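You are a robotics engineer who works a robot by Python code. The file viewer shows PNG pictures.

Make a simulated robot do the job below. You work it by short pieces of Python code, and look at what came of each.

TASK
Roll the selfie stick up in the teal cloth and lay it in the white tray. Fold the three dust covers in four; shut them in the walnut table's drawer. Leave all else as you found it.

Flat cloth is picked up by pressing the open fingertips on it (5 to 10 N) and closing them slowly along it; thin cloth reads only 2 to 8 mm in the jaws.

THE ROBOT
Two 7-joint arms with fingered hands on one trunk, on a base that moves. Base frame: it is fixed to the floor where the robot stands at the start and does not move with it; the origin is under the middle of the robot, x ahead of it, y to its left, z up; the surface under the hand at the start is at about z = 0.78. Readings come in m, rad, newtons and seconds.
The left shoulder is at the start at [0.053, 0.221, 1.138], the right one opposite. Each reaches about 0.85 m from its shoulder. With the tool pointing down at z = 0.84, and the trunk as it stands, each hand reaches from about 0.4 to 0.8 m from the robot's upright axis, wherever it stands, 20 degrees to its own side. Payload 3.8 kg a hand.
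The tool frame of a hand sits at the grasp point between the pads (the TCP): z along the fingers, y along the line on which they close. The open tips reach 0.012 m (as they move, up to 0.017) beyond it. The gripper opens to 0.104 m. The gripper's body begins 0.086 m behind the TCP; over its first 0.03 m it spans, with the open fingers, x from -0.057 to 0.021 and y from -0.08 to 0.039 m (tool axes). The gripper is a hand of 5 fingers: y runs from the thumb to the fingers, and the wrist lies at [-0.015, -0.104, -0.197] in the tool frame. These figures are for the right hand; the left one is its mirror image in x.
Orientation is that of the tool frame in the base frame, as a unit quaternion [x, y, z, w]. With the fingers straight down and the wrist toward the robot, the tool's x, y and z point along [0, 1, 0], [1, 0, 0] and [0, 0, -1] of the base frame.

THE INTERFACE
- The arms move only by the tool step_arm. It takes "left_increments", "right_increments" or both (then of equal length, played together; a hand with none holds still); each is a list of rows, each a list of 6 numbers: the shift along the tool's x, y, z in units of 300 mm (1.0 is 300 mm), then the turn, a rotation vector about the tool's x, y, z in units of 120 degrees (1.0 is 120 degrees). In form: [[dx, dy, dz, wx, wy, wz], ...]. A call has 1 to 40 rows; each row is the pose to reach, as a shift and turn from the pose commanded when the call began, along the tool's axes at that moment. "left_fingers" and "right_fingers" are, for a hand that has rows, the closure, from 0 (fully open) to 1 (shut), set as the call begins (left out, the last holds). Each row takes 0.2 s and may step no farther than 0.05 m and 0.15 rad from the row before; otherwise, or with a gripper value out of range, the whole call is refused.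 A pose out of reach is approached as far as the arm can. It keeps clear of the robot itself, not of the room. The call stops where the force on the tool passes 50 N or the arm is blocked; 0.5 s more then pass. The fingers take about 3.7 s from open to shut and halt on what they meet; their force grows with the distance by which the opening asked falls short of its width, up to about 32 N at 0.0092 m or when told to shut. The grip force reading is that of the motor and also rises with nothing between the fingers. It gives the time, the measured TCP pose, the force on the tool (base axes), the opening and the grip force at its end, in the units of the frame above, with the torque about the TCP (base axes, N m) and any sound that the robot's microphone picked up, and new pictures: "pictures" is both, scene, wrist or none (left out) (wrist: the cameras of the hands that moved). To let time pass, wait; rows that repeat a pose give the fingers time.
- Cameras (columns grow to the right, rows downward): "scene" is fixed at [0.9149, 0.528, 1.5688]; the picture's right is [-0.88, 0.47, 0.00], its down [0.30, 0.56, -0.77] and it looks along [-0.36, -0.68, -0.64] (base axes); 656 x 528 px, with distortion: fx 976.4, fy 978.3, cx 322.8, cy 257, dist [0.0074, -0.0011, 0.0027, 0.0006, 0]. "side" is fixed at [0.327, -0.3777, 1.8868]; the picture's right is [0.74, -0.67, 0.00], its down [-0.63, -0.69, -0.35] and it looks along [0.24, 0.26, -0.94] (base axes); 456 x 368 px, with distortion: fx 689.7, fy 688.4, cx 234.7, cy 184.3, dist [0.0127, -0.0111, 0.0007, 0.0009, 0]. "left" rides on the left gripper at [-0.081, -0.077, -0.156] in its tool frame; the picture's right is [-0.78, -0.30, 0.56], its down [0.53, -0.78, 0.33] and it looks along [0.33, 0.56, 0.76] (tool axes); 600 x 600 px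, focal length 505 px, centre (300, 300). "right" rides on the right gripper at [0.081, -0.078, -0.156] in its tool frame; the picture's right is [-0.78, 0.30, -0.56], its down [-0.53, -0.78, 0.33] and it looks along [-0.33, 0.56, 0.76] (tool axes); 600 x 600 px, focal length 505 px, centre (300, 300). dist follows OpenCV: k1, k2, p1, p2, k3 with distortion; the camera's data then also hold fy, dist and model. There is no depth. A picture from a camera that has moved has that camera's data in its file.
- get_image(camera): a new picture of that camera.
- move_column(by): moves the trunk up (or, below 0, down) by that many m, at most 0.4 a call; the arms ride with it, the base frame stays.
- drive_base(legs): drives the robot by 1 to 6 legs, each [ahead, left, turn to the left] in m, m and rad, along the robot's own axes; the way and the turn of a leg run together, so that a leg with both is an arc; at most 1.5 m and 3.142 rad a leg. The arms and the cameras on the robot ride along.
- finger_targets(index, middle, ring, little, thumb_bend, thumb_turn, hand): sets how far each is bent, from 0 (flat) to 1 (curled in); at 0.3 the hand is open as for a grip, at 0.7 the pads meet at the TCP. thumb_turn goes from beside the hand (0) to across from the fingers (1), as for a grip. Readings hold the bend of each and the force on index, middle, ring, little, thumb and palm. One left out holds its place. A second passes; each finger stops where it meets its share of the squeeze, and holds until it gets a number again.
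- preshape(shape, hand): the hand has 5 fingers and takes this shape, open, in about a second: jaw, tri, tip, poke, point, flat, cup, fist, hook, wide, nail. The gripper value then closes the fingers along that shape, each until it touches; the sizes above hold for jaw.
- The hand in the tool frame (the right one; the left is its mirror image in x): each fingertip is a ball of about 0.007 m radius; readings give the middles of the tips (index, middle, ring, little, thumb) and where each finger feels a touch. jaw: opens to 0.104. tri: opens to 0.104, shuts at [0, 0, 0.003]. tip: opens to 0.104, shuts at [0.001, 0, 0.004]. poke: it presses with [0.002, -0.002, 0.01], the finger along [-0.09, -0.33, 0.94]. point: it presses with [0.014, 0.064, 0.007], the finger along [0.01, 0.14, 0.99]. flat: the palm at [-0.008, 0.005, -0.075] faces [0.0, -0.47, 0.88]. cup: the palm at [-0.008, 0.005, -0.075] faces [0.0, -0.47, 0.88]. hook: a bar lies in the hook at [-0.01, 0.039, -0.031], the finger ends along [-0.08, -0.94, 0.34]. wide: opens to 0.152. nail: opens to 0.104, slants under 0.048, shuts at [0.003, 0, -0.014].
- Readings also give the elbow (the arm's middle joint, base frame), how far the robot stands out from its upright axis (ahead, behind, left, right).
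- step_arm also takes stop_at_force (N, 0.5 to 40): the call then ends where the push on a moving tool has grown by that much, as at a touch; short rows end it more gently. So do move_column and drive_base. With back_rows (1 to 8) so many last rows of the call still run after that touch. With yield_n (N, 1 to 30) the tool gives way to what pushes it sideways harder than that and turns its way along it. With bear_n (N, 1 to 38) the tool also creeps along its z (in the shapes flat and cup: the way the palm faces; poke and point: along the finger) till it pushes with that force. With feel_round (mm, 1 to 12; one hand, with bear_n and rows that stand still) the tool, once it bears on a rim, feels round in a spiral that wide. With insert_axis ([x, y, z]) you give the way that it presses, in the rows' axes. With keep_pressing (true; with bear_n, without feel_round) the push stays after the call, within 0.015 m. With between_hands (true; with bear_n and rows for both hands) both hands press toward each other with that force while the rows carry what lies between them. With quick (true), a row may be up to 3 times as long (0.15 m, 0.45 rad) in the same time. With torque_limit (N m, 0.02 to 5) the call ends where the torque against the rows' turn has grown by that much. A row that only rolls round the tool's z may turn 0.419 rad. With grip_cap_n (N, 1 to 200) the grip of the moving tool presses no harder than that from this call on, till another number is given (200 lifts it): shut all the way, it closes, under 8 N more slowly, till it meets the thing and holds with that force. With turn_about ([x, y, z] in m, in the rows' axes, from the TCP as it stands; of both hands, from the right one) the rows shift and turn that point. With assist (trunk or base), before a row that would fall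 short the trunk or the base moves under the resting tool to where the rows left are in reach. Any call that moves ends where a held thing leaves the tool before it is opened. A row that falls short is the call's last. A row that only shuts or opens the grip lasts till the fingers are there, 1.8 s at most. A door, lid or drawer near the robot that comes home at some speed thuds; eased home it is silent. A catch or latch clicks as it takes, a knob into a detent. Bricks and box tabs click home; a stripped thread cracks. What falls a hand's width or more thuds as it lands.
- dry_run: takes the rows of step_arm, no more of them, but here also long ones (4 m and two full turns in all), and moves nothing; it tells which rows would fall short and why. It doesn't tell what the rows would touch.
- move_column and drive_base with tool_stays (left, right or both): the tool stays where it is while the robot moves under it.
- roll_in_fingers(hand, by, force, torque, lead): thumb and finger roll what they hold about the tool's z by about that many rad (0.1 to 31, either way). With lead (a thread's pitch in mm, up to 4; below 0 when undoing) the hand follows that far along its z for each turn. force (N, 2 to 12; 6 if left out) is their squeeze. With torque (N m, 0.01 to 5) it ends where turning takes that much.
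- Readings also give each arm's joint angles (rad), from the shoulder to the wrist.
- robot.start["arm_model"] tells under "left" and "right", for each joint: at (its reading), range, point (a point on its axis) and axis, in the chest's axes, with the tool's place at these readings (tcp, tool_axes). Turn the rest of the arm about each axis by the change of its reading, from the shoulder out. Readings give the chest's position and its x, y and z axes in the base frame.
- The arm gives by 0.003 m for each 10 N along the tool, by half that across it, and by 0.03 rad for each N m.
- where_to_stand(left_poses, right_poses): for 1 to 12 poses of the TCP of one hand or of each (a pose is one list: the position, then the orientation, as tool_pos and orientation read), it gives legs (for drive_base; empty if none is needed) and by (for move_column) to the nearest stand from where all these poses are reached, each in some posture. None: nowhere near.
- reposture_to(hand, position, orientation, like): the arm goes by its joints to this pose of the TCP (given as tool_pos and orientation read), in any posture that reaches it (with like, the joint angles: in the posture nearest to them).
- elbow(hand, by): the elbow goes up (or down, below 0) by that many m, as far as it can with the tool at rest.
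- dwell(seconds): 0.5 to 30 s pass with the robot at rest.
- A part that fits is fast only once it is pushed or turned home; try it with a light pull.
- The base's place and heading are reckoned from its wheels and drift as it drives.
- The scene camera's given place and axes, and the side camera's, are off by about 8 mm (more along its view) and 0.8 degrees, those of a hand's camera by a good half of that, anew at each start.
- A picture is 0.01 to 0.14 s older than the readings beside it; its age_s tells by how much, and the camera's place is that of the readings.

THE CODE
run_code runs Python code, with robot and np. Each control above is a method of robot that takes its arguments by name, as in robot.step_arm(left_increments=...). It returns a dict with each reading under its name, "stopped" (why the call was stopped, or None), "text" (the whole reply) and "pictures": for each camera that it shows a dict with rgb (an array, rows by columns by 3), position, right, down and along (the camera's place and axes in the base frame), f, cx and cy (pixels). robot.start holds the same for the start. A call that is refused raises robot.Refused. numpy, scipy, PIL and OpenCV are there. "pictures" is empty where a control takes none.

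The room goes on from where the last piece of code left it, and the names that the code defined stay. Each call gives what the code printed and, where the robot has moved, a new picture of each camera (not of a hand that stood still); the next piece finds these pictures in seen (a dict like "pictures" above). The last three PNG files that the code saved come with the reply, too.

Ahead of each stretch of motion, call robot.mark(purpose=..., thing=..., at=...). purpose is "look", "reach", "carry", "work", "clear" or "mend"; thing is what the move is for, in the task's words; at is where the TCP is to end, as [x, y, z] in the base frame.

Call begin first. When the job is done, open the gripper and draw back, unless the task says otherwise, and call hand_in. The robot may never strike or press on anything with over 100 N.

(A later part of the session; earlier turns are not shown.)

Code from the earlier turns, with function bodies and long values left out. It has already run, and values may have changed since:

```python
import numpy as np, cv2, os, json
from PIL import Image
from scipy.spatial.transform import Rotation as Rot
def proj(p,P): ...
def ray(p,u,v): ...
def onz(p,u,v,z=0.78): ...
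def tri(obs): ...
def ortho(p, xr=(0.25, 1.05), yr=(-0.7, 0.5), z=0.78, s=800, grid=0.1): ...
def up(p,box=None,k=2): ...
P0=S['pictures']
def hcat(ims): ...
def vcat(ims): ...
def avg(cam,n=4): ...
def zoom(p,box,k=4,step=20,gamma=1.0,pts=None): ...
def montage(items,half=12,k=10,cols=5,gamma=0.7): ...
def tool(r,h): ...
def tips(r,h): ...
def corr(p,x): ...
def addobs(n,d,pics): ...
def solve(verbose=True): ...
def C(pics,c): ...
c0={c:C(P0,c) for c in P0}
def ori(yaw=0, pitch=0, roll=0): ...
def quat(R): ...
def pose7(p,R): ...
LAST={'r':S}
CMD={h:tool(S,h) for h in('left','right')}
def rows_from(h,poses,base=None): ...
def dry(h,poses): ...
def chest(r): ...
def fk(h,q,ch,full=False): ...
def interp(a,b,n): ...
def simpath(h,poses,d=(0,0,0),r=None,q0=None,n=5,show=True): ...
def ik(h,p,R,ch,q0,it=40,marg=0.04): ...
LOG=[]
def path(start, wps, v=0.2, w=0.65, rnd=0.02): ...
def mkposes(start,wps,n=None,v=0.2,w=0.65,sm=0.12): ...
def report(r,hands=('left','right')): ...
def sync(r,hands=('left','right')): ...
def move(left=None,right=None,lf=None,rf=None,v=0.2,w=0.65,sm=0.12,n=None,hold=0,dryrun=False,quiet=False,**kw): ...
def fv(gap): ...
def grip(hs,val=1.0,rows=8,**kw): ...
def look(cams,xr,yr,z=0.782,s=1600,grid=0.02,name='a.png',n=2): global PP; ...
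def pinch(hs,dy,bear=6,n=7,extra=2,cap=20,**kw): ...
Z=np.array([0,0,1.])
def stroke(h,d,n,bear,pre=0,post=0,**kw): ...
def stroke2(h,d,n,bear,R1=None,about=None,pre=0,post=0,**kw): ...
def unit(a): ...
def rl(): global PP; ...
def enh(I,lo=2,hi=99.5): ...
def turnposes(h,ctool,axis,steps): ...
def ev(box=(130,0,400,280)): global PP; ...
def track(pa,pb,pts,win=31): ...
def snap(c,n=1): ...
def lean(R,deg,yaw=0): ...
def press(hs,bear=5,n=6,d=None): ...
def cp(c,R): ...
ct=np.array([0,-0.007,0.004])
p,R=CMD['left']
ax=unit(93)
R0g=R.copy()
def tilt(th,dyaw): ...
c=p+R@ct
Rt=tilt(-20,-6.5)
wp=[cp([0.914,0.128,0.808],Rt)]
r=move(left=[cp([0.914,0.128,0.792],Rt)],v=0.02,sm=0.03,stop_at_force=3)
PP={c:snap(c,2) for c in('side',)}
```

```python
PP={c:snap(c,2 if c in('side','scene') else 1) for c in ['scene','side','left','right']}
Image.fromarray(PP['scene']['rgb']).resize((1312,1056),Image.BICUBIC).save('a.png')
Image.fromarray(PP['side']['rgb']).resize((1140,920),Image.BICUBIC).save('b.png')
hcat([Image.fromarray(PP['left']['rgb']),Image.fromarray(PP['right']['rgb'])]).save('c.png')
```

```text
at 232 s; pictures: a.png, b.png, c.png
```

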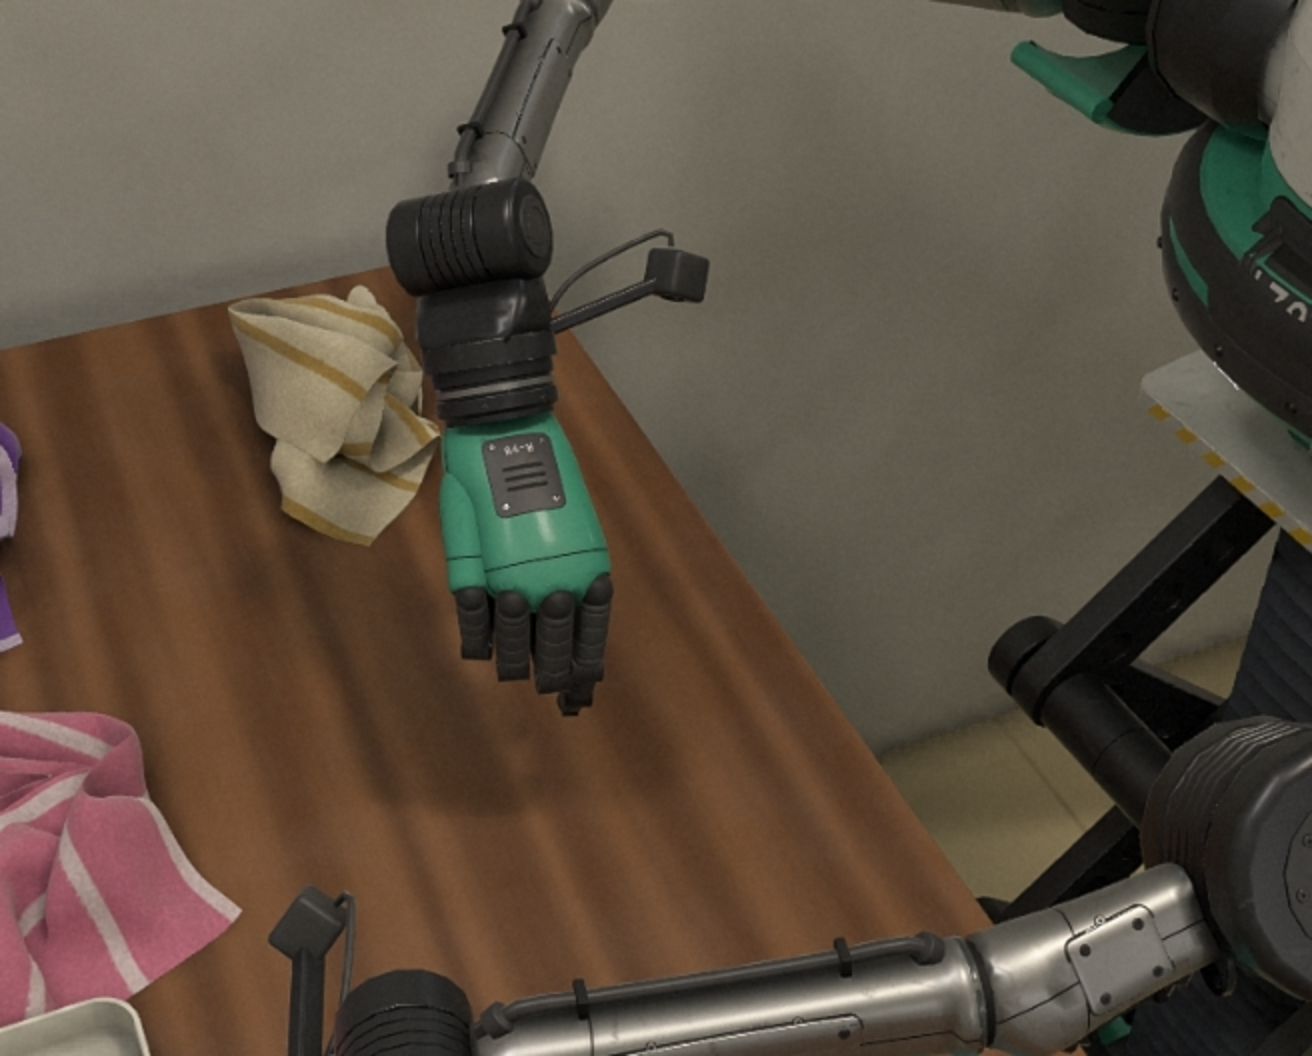

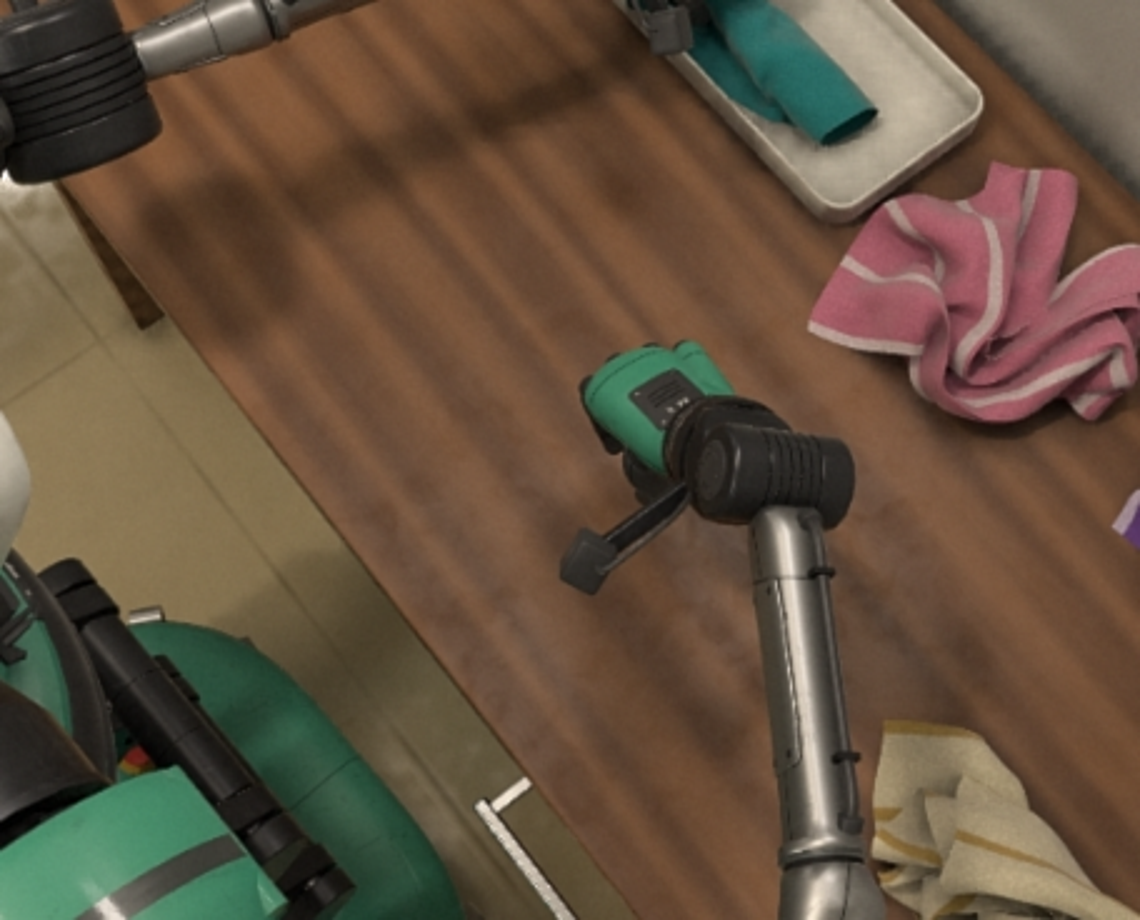

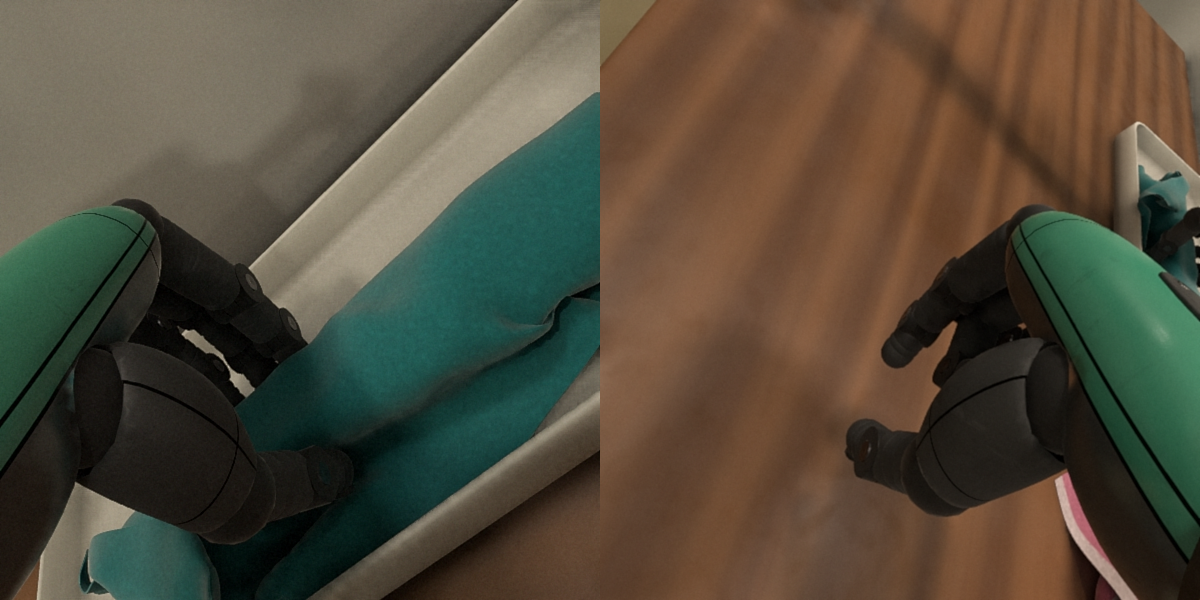

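```python
p,R=CMD['left']
robot.mark(purpose='clear',thing='rolled selfie stick in the teal cloth',at=[0.905,0.13,0.885])
r=grip(['left'],fv(0.052),rows=5)
print(tips(r,'left'))
r=move(left=[(p+[0,0,0.035],R),(np.array([0.88,0.13,0.89]),ori(-4,-18,0))],v=0.15)
PP={c:snap(c,2 if c in('side','scene') else 1) for c in ['side','left','right']}
Image.fromarray(PP['side']['rgb']).crop((200,0,456,140)).resize((1280,700),Image.BICUBIC).save('b.png')
hcat([Image.fromarray(PP['left']['rgb']),Image.fromarray(PP['right']['rgb'])]).save('c.png')
```

```text
t=234.0 stopped: None []
  left [0.9189 0.1267 0.805 ] ypr [-12.5 -10.9   2.9] F [0.1, 0.0, 0.0] gap 0.0528 grip 0.1 ff [0.1, 0.0, 0.1, 0.1, 0.0, 0.0] q [ 1.22  0.14 -0.77  0.64  0.56 -0.71  0.15] elb [0.47 0.24 1.01]
[[0.9501 0.1136 0.8073]
 [0.9541 0.1305 0.808 ]
 [0.9575 0.1468 0.8133]
 [0.958  0.1603 0.8263]
 [0.8871 0.1339 0.7952]]
t=235.6 stopped: None []
  left [0.879  0.1304 0.8902] ypr [ -3.8 -18.4   0.1] F [0.3, -0.4, 0.0] gap 0.0528 grip 0.0 ff [0.1, 0.0, 0.0, 0.0, 0.0, 0.1] q [ 1.04  0.36 -0.71  1.29  0.3  -0.98  0.56] elb [0.43 0.3  0.98]
at 236 s; pictures: scene, left, side, b.png, c.png
```

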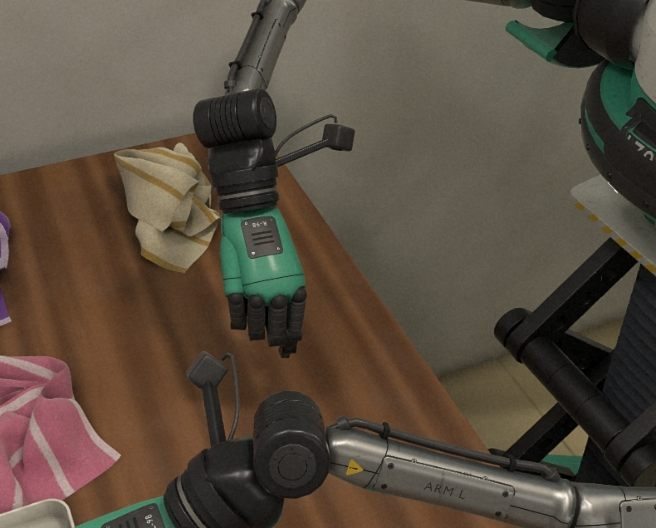

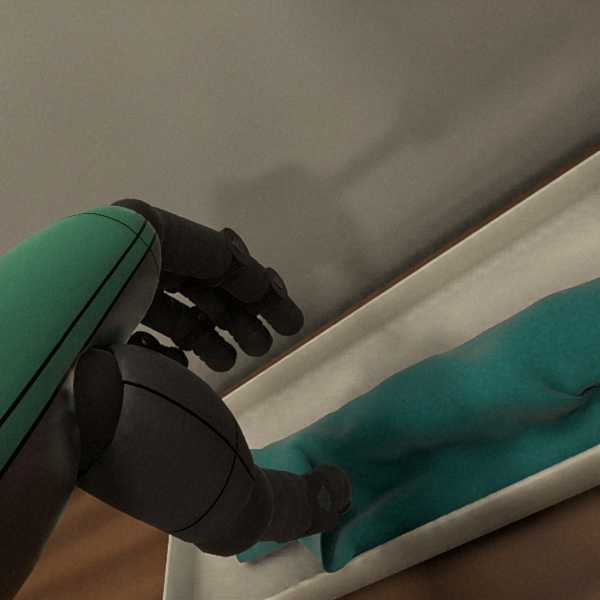

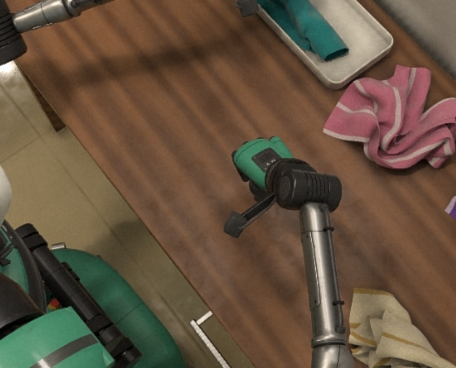

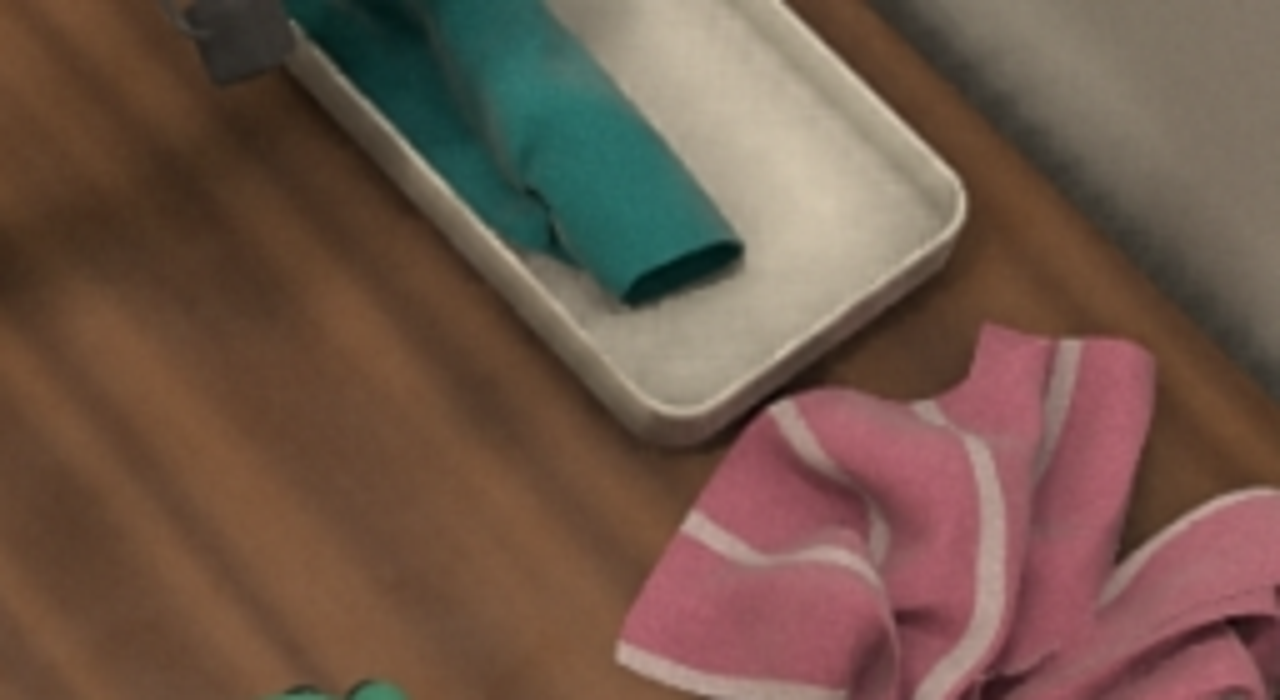

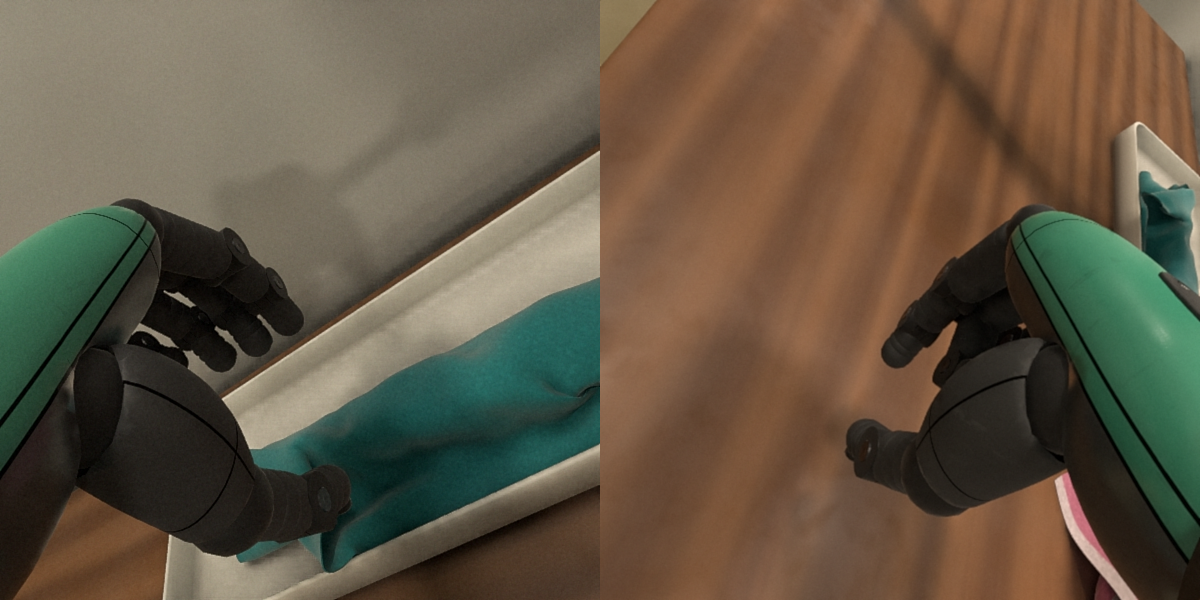

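```python
ims=[ortho(PP[c],(0.84,1.04),(-0.08,0.33),z=0.80,s=2600,grid=0.02) for c in ['left','side']]
vcat(ims).save('a.png')
Image.fromarray(enh(PP['right']['rgb'])[100:320,480:600]).resize((600,1100),Image.BICUBIC).save('b.png') if isinstance(enh(PP['right']['rgb']),np.ndarray) else None
print([l for l in LOG if 'flat' in l][-1][:900])
```

```text
clock: 44.0
left_tool_pos: [0.5873, 0.1387, 0.7866]
left_orientation: [0.634, 0.758, 0.121, 0.094]
left_ft_force: [0.3, 0.0, -0.3]
left_moment: [-0.01, 0.01, 0.01]
left_finger_gap: 0.0
left_grip_force: 0.1
left_shape: flat
left_bend: [0.0, 0.0, 0.0, 0.0, 0.32, 0.0]
left_finger forces: [0.0, 0.0, 0.0, 0.1, 0.0, 0.0]
left_fingertips: [[-0.0121, 0.096, -0.0245], [0.0106, 0.1062, -0.0194], [0.0334, 0.0964, -0.0239], [0.0555, 0.0766, -0.036], [-0.0416, 0.0565, -0.0472]]
left_joint angles: [0.85, 0.663, -1.098, 1.798, -0.002, -1.241, 1.297]
left_elbow: [0.2218, 0.38, 0.958]
right_tool_pos: [0.6199, -0.1098, 0.8612]
right_orientation: [0.157, 0.988, 0.0, 0.0]
right_ft_force: [0.0, 0.0, 0.1]
right_moment: [-0.01, 0.02, 0.0]
right_finger_gap: 0.0322
right_grip_force: 0.1
right_shape: jaw
right_bend: [0.58, 0.57, 0.58, 0.58, 0.58, 1.0]
right_finger forces: [0.0, 0.0, 0.0, 0.0, 0.0, 0.0]
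right_fing
at 236 s; pictures: a.png
```

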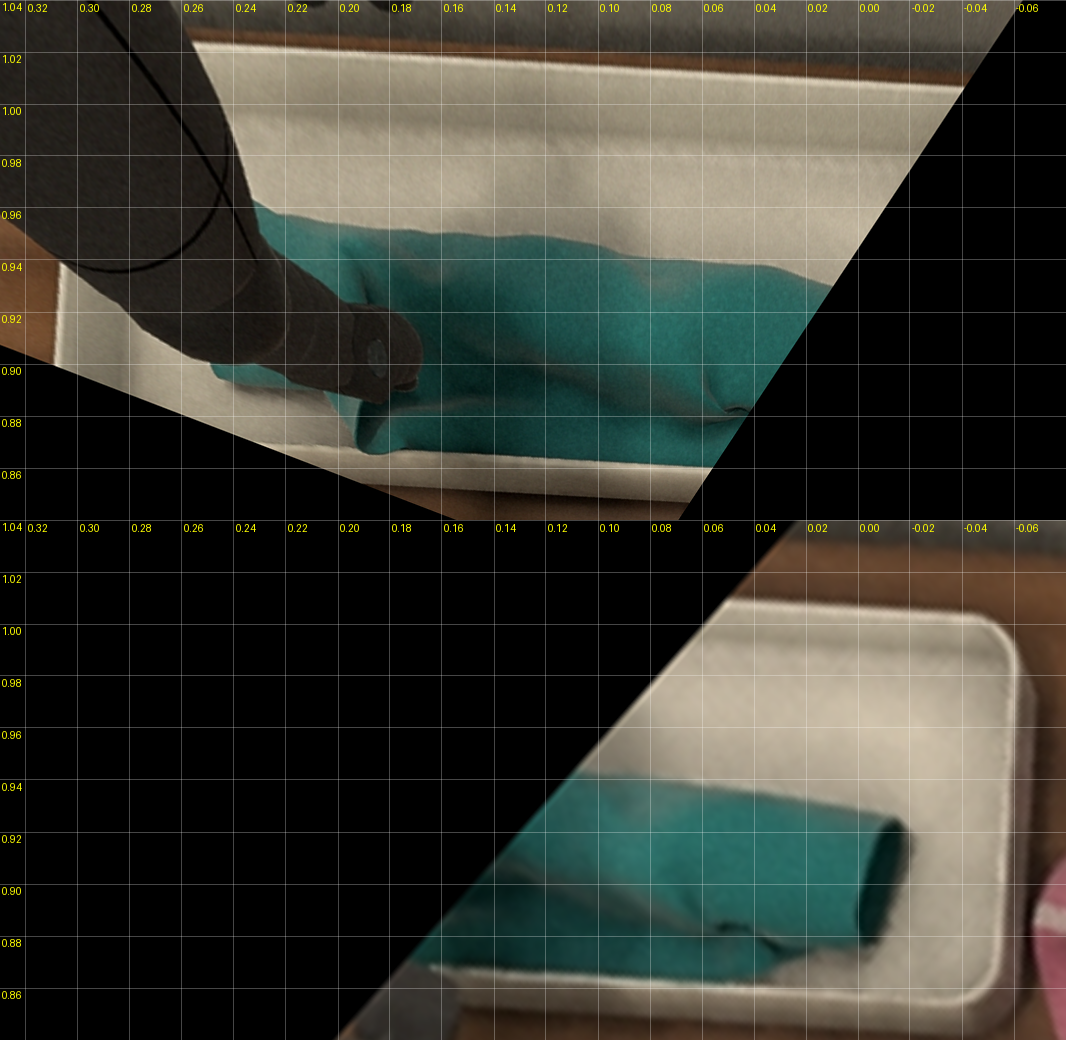

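```python
R=ori(-5,-22,0)
off=R@np.array([-0.0121,0.096,-0.0245]); print(off)
ps=np.array([0.922,0.108,0.835])-off
print(ps)
dry('left',[(ps,R),(ps+[0,0,-0.022],R),(ps+[0.06,-0.005,-0.024],R)])
robot.mark(purpose='reach',thing='teal cloth roll in the tray',at=[float(x) for x in ps])
r=robot.preshape(shape='flat',hand='left'); LAST['r']=r; print(r['stopped'])
r=move(left=[(ps,R)],v=0.15)
print(tips(r,'left'))
```

```text
[ 0.0785 -0.019   0.0587]
[0.8435 0.127  0.7763]
None
t=238.2 stopped: None []
  left [0.8433 0.1267 0.7763] ypr [ -4.4 -22.5  -0.2] F [0.3, -0.1, 0.1] gap 0.0 grip 0.1 ff [0.0, 0.0, 0.0, 0.0, 0.1, 0.0] q [ 0.78  0.38 -0.74  1.33  0.05 -0.73  0.74] elb [0.38 0.31 0.93]
[[0.921  0.1093 0.8357]
 [0.9343 0.1309 0.8351]
 [0.9263 0.1535 0.8348]
 [0.9041 0.1772 0.8376]
 [0.8744 0.0854 0.8414]]
at 238 s; pictures: scene, left, side
```

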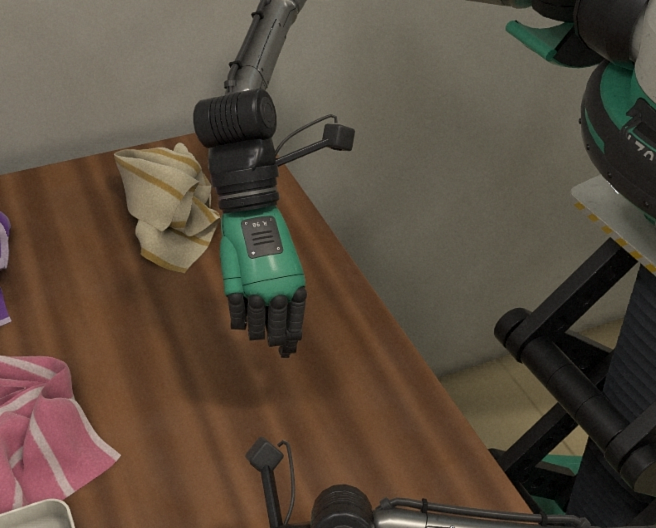

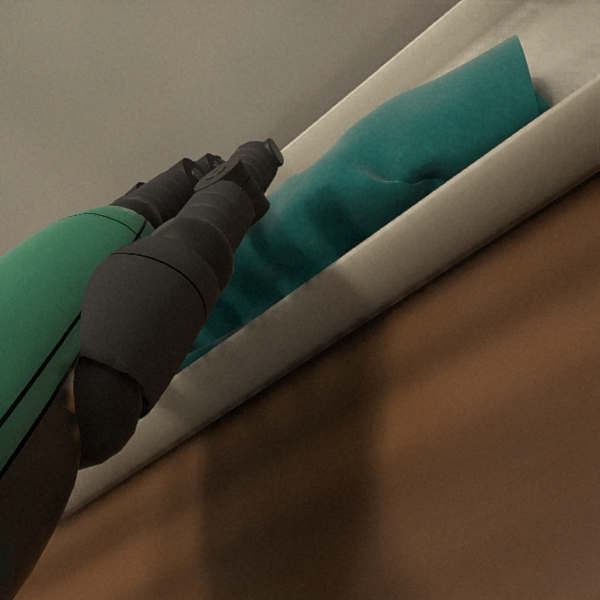

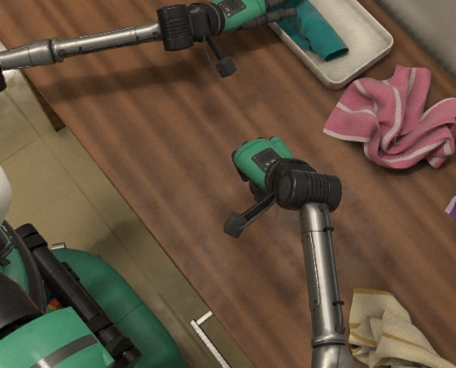

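```python
p,R=CMD['left']
robot.mark(purpose='work',thing='teal cloth roll in the tray',at=[0.905,0.122,0.755])
r=move(left=[(p+[0.005,0,-0.032],R)],v=0.04,stop_at_force=2.5)
print(tips(r,'left'),r.get('left_touch'))
```

```text
t=240.2 stopped: stopped in row 6 (left hand): the force on the tool changed by as much as was asked; the commanded pose now lies on the row's line, as far along as the tool got []
  left [0.8479 0.1261 0.7519] ypr [ -4.7 -22.9  -0.1] F [0.6, -0.1, 1.6] gap 0.096 grip 0.0 ff [0.0, 0.1, 0.1, 0.0, 0.1, 0.0] q [ 0.78  0.35 -0.74  1.24  0.   -0.65  0.76] elb [0.38 0.3  0.92]
[[0.925  0.1084 0.812 ]
 [0.9381 0.1293 0.8113]
 [0.9318 0.1533 0.8115]
 [0.9083 0.1763 0.8138]
 [0.8791 0.0832 0.8176]] None
at 240 s; pictures: scene, left, side
```

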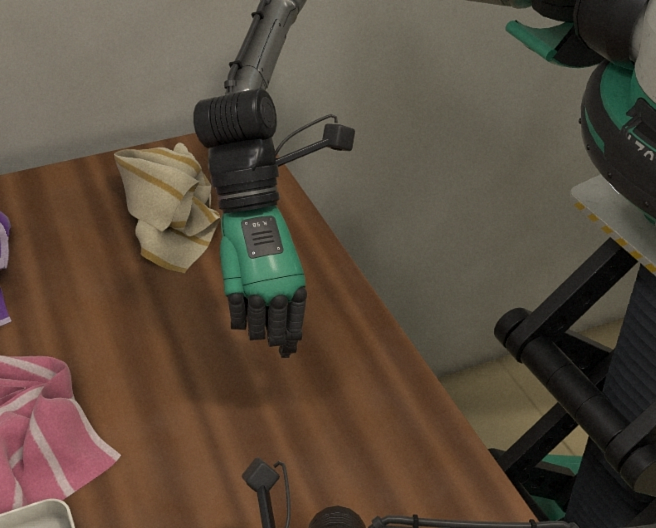

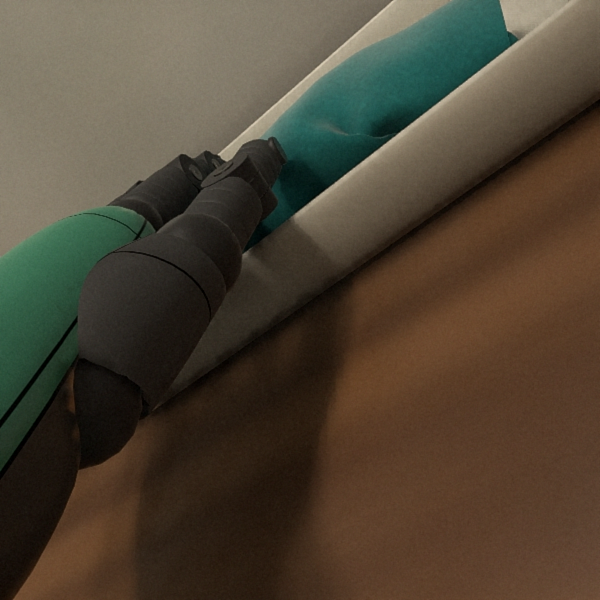

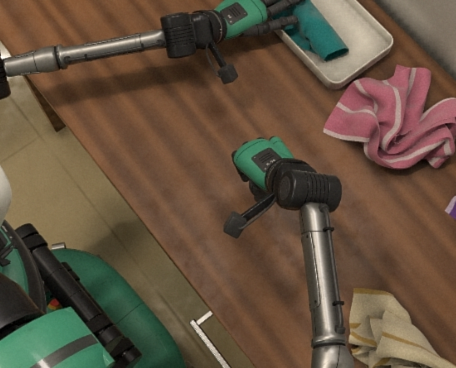

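```python
print(r['text'][:1500]); sync(r,['left'])
PP={c:snap(c,2 if c in('side','scene') else 1) for c in ['side','right']}
hcat([Image.fromarray(PP['side']['rgb']).crop((190,0,400,100)).resize((1260,600),Image.BICUBIC),Image.fromarray(PP['right']['rgb']).crop((480,100,600,320)).resize((327,600),Image.BICUBIC)]).save('a.png')
```

```text
clock: 240.2
left_tool_pos: [0.8479, 0.1261, 0.7519]
left_orientation: [0.721, 0.664, 0.134, 0.147]
left_ft_force: [0.6, -0.1, 1.6]
left_moment: [-0.01, -0.09, 0.05]
left_finger_gap: 0.096
left_grip_force: 0.0
left_shape: flat
left_bend: [0.0, 0.0, 0.0, 0.0, 0.7, 0.0]
left_finger forces: [0.0, 0.1, 0.1, 0.0, 0.1, 0.0]
left_fingertips: [[-0.0114, 0.0955, -0.0248], [0.0105, 0.1057, -0.0198], [0.0339, 0.0982, -0.0232], [0.0549, 0.0758, -0.0352], [-0.0403, 0.0575, -0.0469]]
left_joint angles: [0.775, 0.346, -0.737, 1.236, 0.003, -0.649, 0.757]
left_elbow: [0.3829, 0.3009, 0.9221]
right_tool_pos: [0.5993, -0.11, 0.8601]
right_orientation: [0.086, 0.996, 0.002, 0.001]
right_ft_force: [0.1, 0.2, -0.1]
right_moment: [-0.03, 0.02, 0.01]
right_finger_gap: 0.0246
right_grip_force: 0.1
right_shape: tip
right_bend: [0.6, 0.93, 0.95, 0.96, 0.6, 1.0]
right_finger forces: [0.0, 0.0, 0.0, 0.0, 0.1, 0.1]
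right_fingertips: [[-0.0006, 0.0183, 0.0045], [-0.0078, -0.004, -0.0475], [-0.0246, -0.0065, -0.0562], [-0.0354, -0.0091, -0.0621], [0.0001, -0.0203, 0.0028]]
right_joint angles: [1.491, 1.016, -1.534, 1.92, 1.768, -0.906, -0.637]
right_elbow: [0.3719, -0.4541, 1.0981]
left joints allow a turn about the tool's z of: [0.524, -1.571]
trunk travel left (down, up): [-0.217, 0.239]
robot x, y, heading: [0.1481, -0.0026, -0.002]
stands out: [0.8, 0.33, 0.38, 0.52]
chest position: [0.1598, 0.0001, 1.1441]
chest axes: [[0.9886, -0.0041, -0.1505], [0.0041, 1.0, 0.0001], [0.1505, -0.0007, 0.9886]]
stopp
at 240 s; pictures: a.png
```

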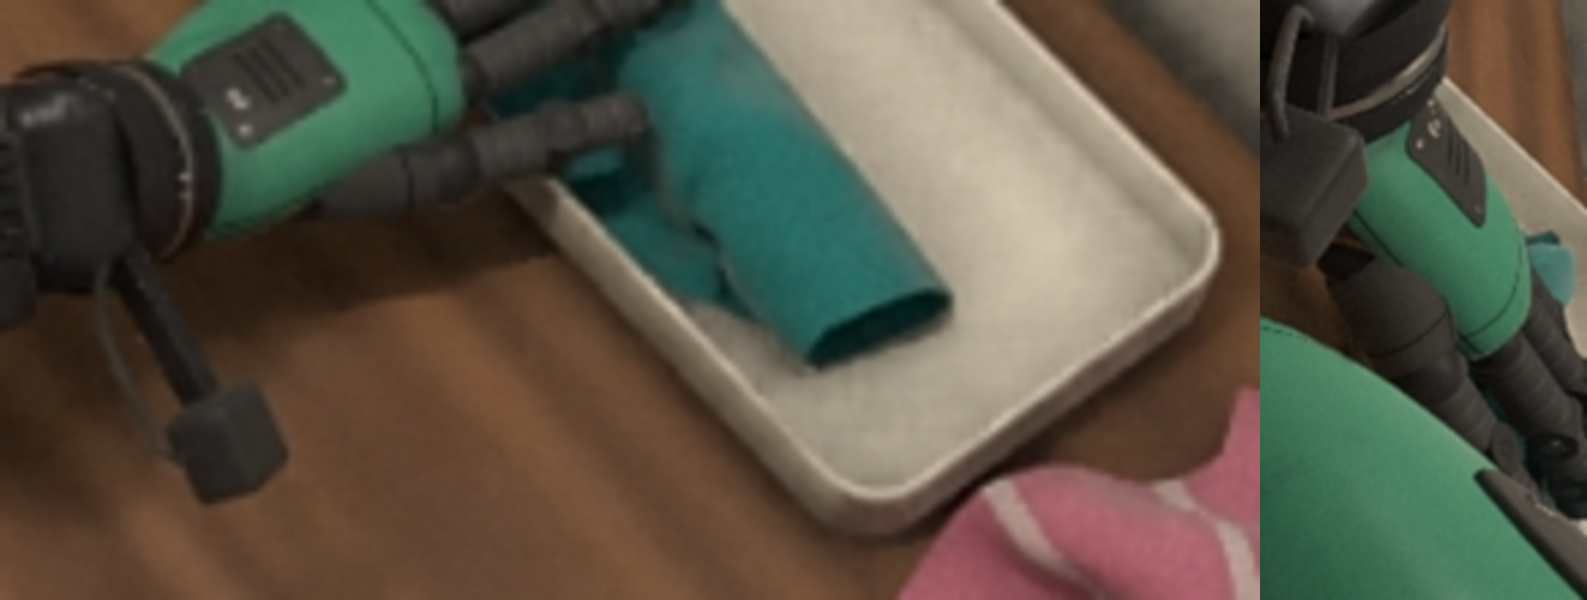

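```python
r=stroke2('left',np.r_[0.056*unit(-5)[:2],0],10,4,pre=1,post=0)
PP={c:snap(c,2 if c in('side','scene') else 1) for c in ['side','right']}
hcat([Image.fromarray(PP['side']['rgb']).crop((190,0,400,100)).resize((1260,600),Image.BICUBIC),Image.fromarray(PP['right']['rgb']).crop((480,100,600,320)).resize((327,600),Image.BICUBIC)]).save('a.png')
```

```text
t=242.9 stopped: None []
  left [0.9038 0.1212 0.7487] ypr [ -4.9 -22.9  -0.1] F [-1.1, -0.4, 4.3] gap 0.0 grip 0.0 ff [0.0, 0.1, 0.0, 0.0, 0.0, 0.0] q [ 0.97  0.19 -0.76  0.82  0.07 -0.48  0.68] elb [0.43 0.26 0.96]
None [0.12, -0.31, 0.06] 
 [[0.981  0.1025 0.8088]
 [0.9944 0.1239 0.8074]
 [0.9878 0.1481 0.8083]
 [0.9636 0.1718 0.8119]
 [0.9332 0.078  0.8141]]
at 243 s; pictures: scene, left, side, a.png
```

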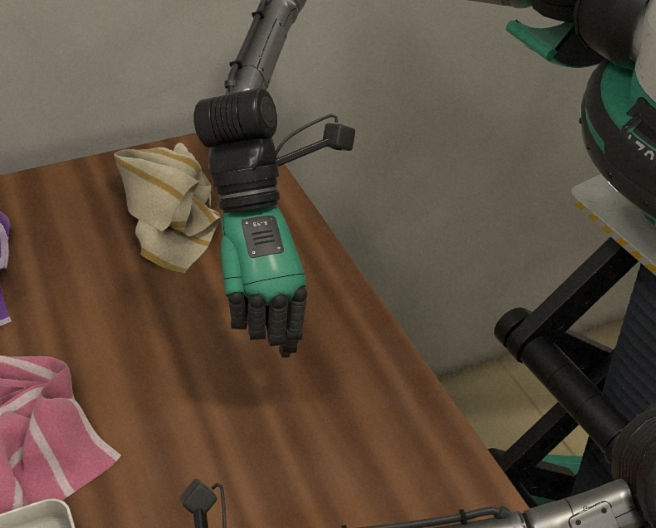

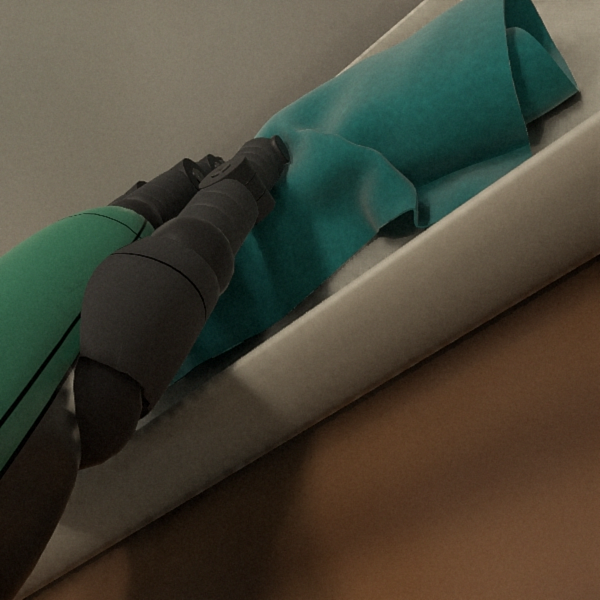

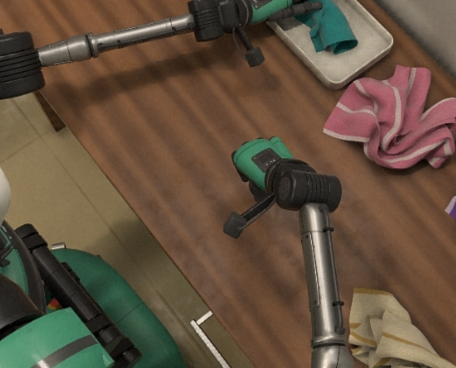

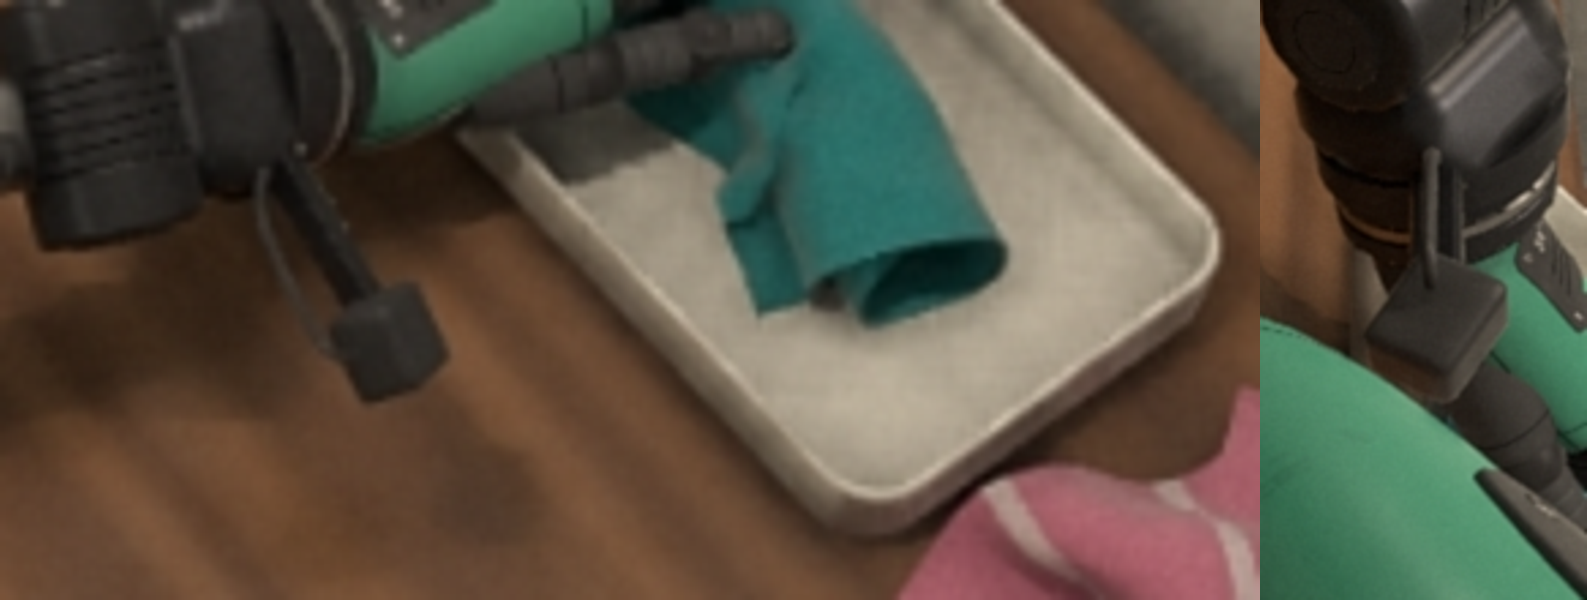

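```python
p,R=CMD['left']
robot.mark(purpose='clear',thing='teal cloth roll in the tray',at=[0.85,0.17,0.88])
r=move(left=[(p+[0,0,0.04],R),(np.array([0.86,0.17,0.88]),ori(-15,-10,0))],v=0.15)
PP={c:snap(c,2 if c in('side','scene') else 1) for c in ['side','right','left']}
hcat([Image.fromarray(PP['side']['rgb']).crop((190,0,400,100)).resize((1260,600),Image.BICUBIC),Image.fromarray(PP['right']['rgb']).crop((480,100,600,320)).resize((327,600),Image.BICUBIC)]).save('a.png')
ims=[ortho(PP[c],(0.84,1.04),(-0.08,0.33),z=0.80,s=2600,grid=0.02) for c in ['left','side']]
vcat(ims).save('b.png')
```

```text
t=244.7 stopped: None []
  left [0.8601 0.1707 0.877 ] ypr [-15.1  -9.5  -0.2] F [0.2, -0.3, 0.1] gap 0.0 grip 0.0 ff [0.0, 0.0, 0.0, 0.0, 0.0, 0.0] q [ 1.09  0.48 -0.72  1.24  0.72 -1.    0.2 ] elb [0.43 0.34 1.  ]
at 245 s; pictures: scene, left, side, a.png, b.png
```

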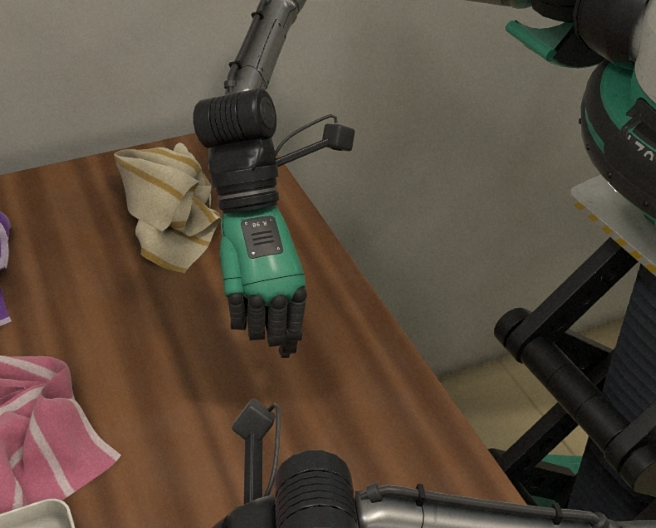

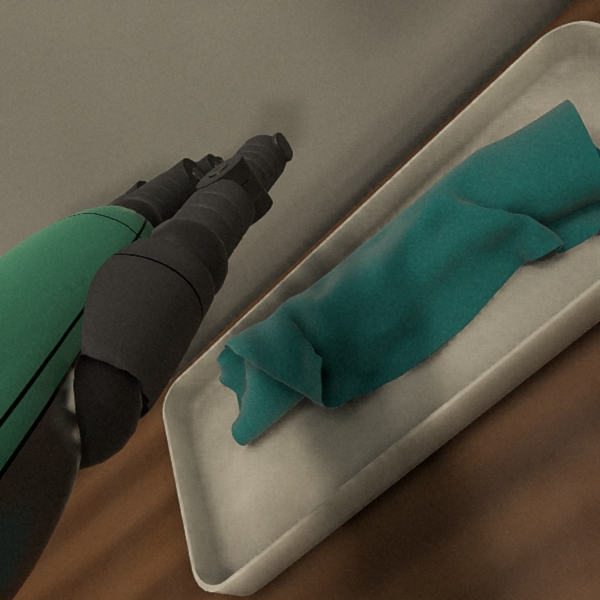

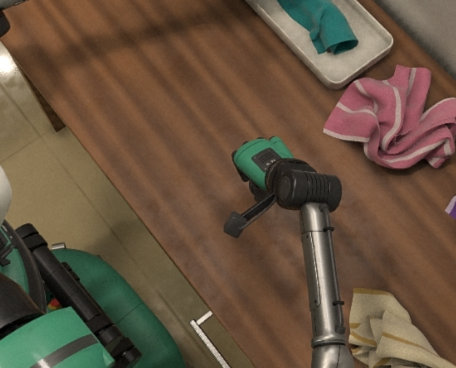

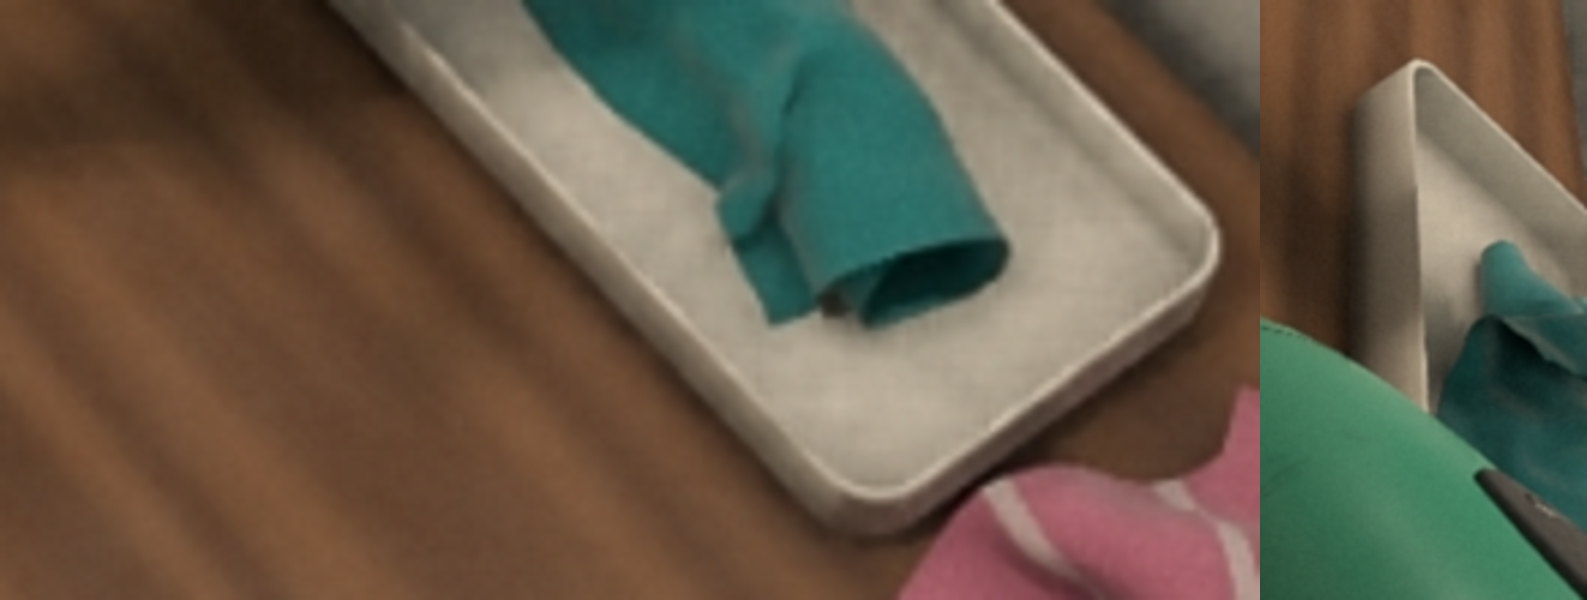

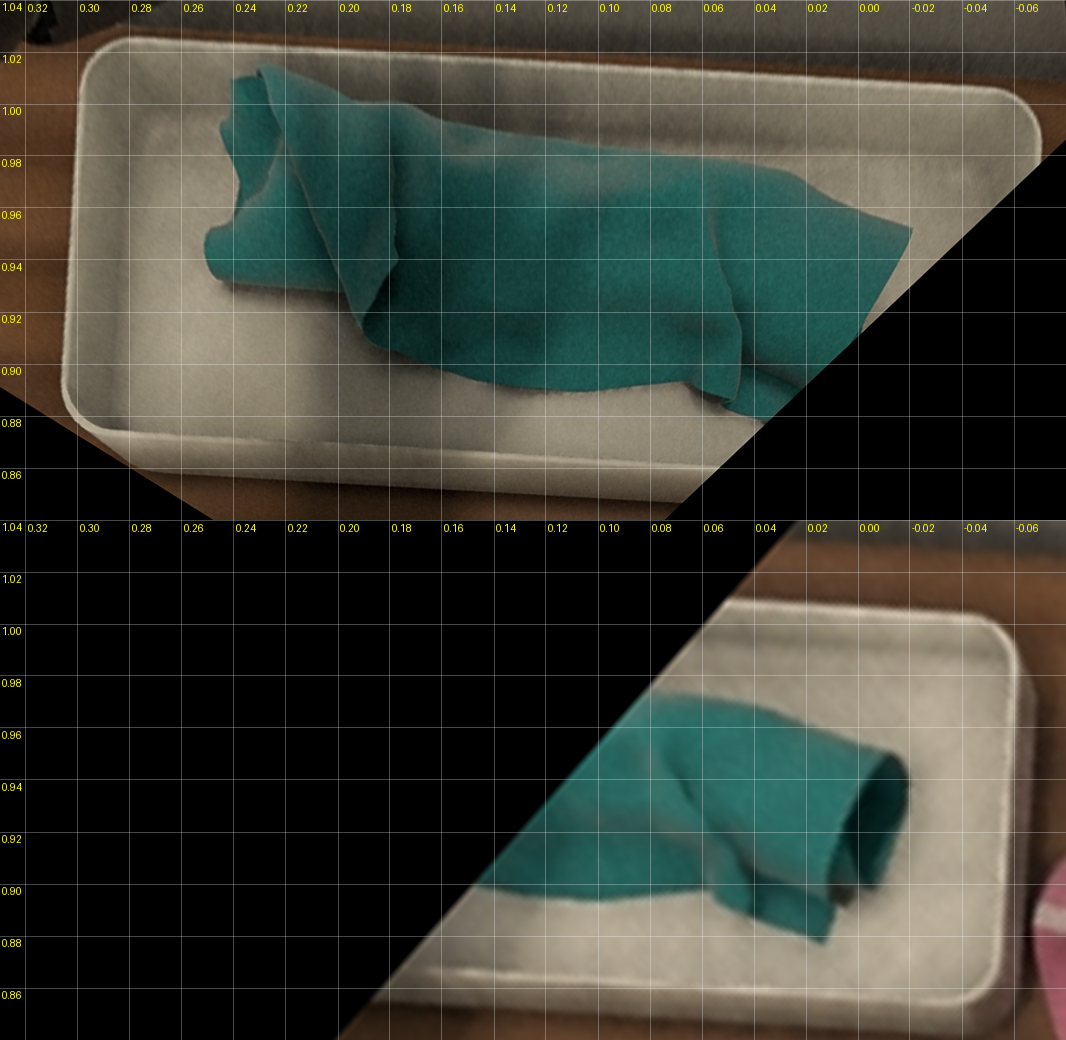

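```python
print(type(P0), list(P0.keys()) if isinstance(P0,dict) else None, type(c0))
src=c0 if isinstance(c0,dict) and 'side' in c0 else P0
ims=[ortho(src[c],(0.42,1.05),(-0.2,0.45),z=0.782,s=1000,grid=0.05) for c in ['side','scene']]
hcat(ims).save('a.png')
I=Image.fromarray(PP['left']['rgb']).crop((180,60,600,480)).resize((1260,1260),Image.BICUBIC)
a=np.asarray(I).astype(float)/255; Image.fromarray((255*np.clip(a*1.3,0,1)**0.7).astype(np.uint8)).save('b.png')
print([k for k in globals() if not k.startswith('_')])
```

```text
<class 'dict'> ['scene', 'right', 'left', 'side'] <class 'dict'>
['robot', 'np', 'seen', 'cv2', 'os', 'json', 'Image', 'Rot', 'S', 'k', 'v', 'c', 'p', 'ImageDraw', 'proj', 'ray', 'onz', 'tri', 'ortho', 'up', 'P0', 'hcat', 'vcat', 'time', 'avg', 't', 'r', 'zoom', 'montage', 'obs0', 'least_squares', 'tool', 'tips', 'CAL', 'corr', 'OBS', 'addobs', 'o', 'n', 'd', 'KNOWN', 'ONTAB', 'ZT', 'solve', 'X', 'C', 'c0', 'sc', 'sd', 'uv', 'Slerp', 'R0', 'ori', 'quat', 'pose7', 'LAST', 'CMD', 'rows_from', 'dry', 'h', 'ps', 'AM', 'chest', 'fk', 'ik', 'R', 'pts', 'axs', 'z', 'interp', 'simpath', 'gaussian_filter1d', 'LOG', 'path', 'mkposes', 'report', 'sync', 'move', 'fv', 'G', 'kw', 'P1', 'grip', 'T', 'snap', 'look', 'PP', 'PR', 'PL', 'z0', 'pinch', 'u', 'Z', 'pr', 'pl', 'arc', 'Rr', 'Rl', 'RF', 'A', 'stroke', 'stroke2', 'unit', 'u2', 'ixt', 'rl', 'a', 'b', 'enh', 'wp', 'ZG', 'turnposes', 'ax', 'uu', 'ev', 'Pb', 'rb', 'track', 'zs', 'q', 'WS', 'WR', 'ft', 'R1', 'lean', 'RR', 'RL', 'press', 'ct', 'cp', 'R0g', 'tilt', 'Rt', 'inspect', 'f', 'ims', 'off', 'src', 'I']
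at 245 s; pictures: a.png, b.png
```

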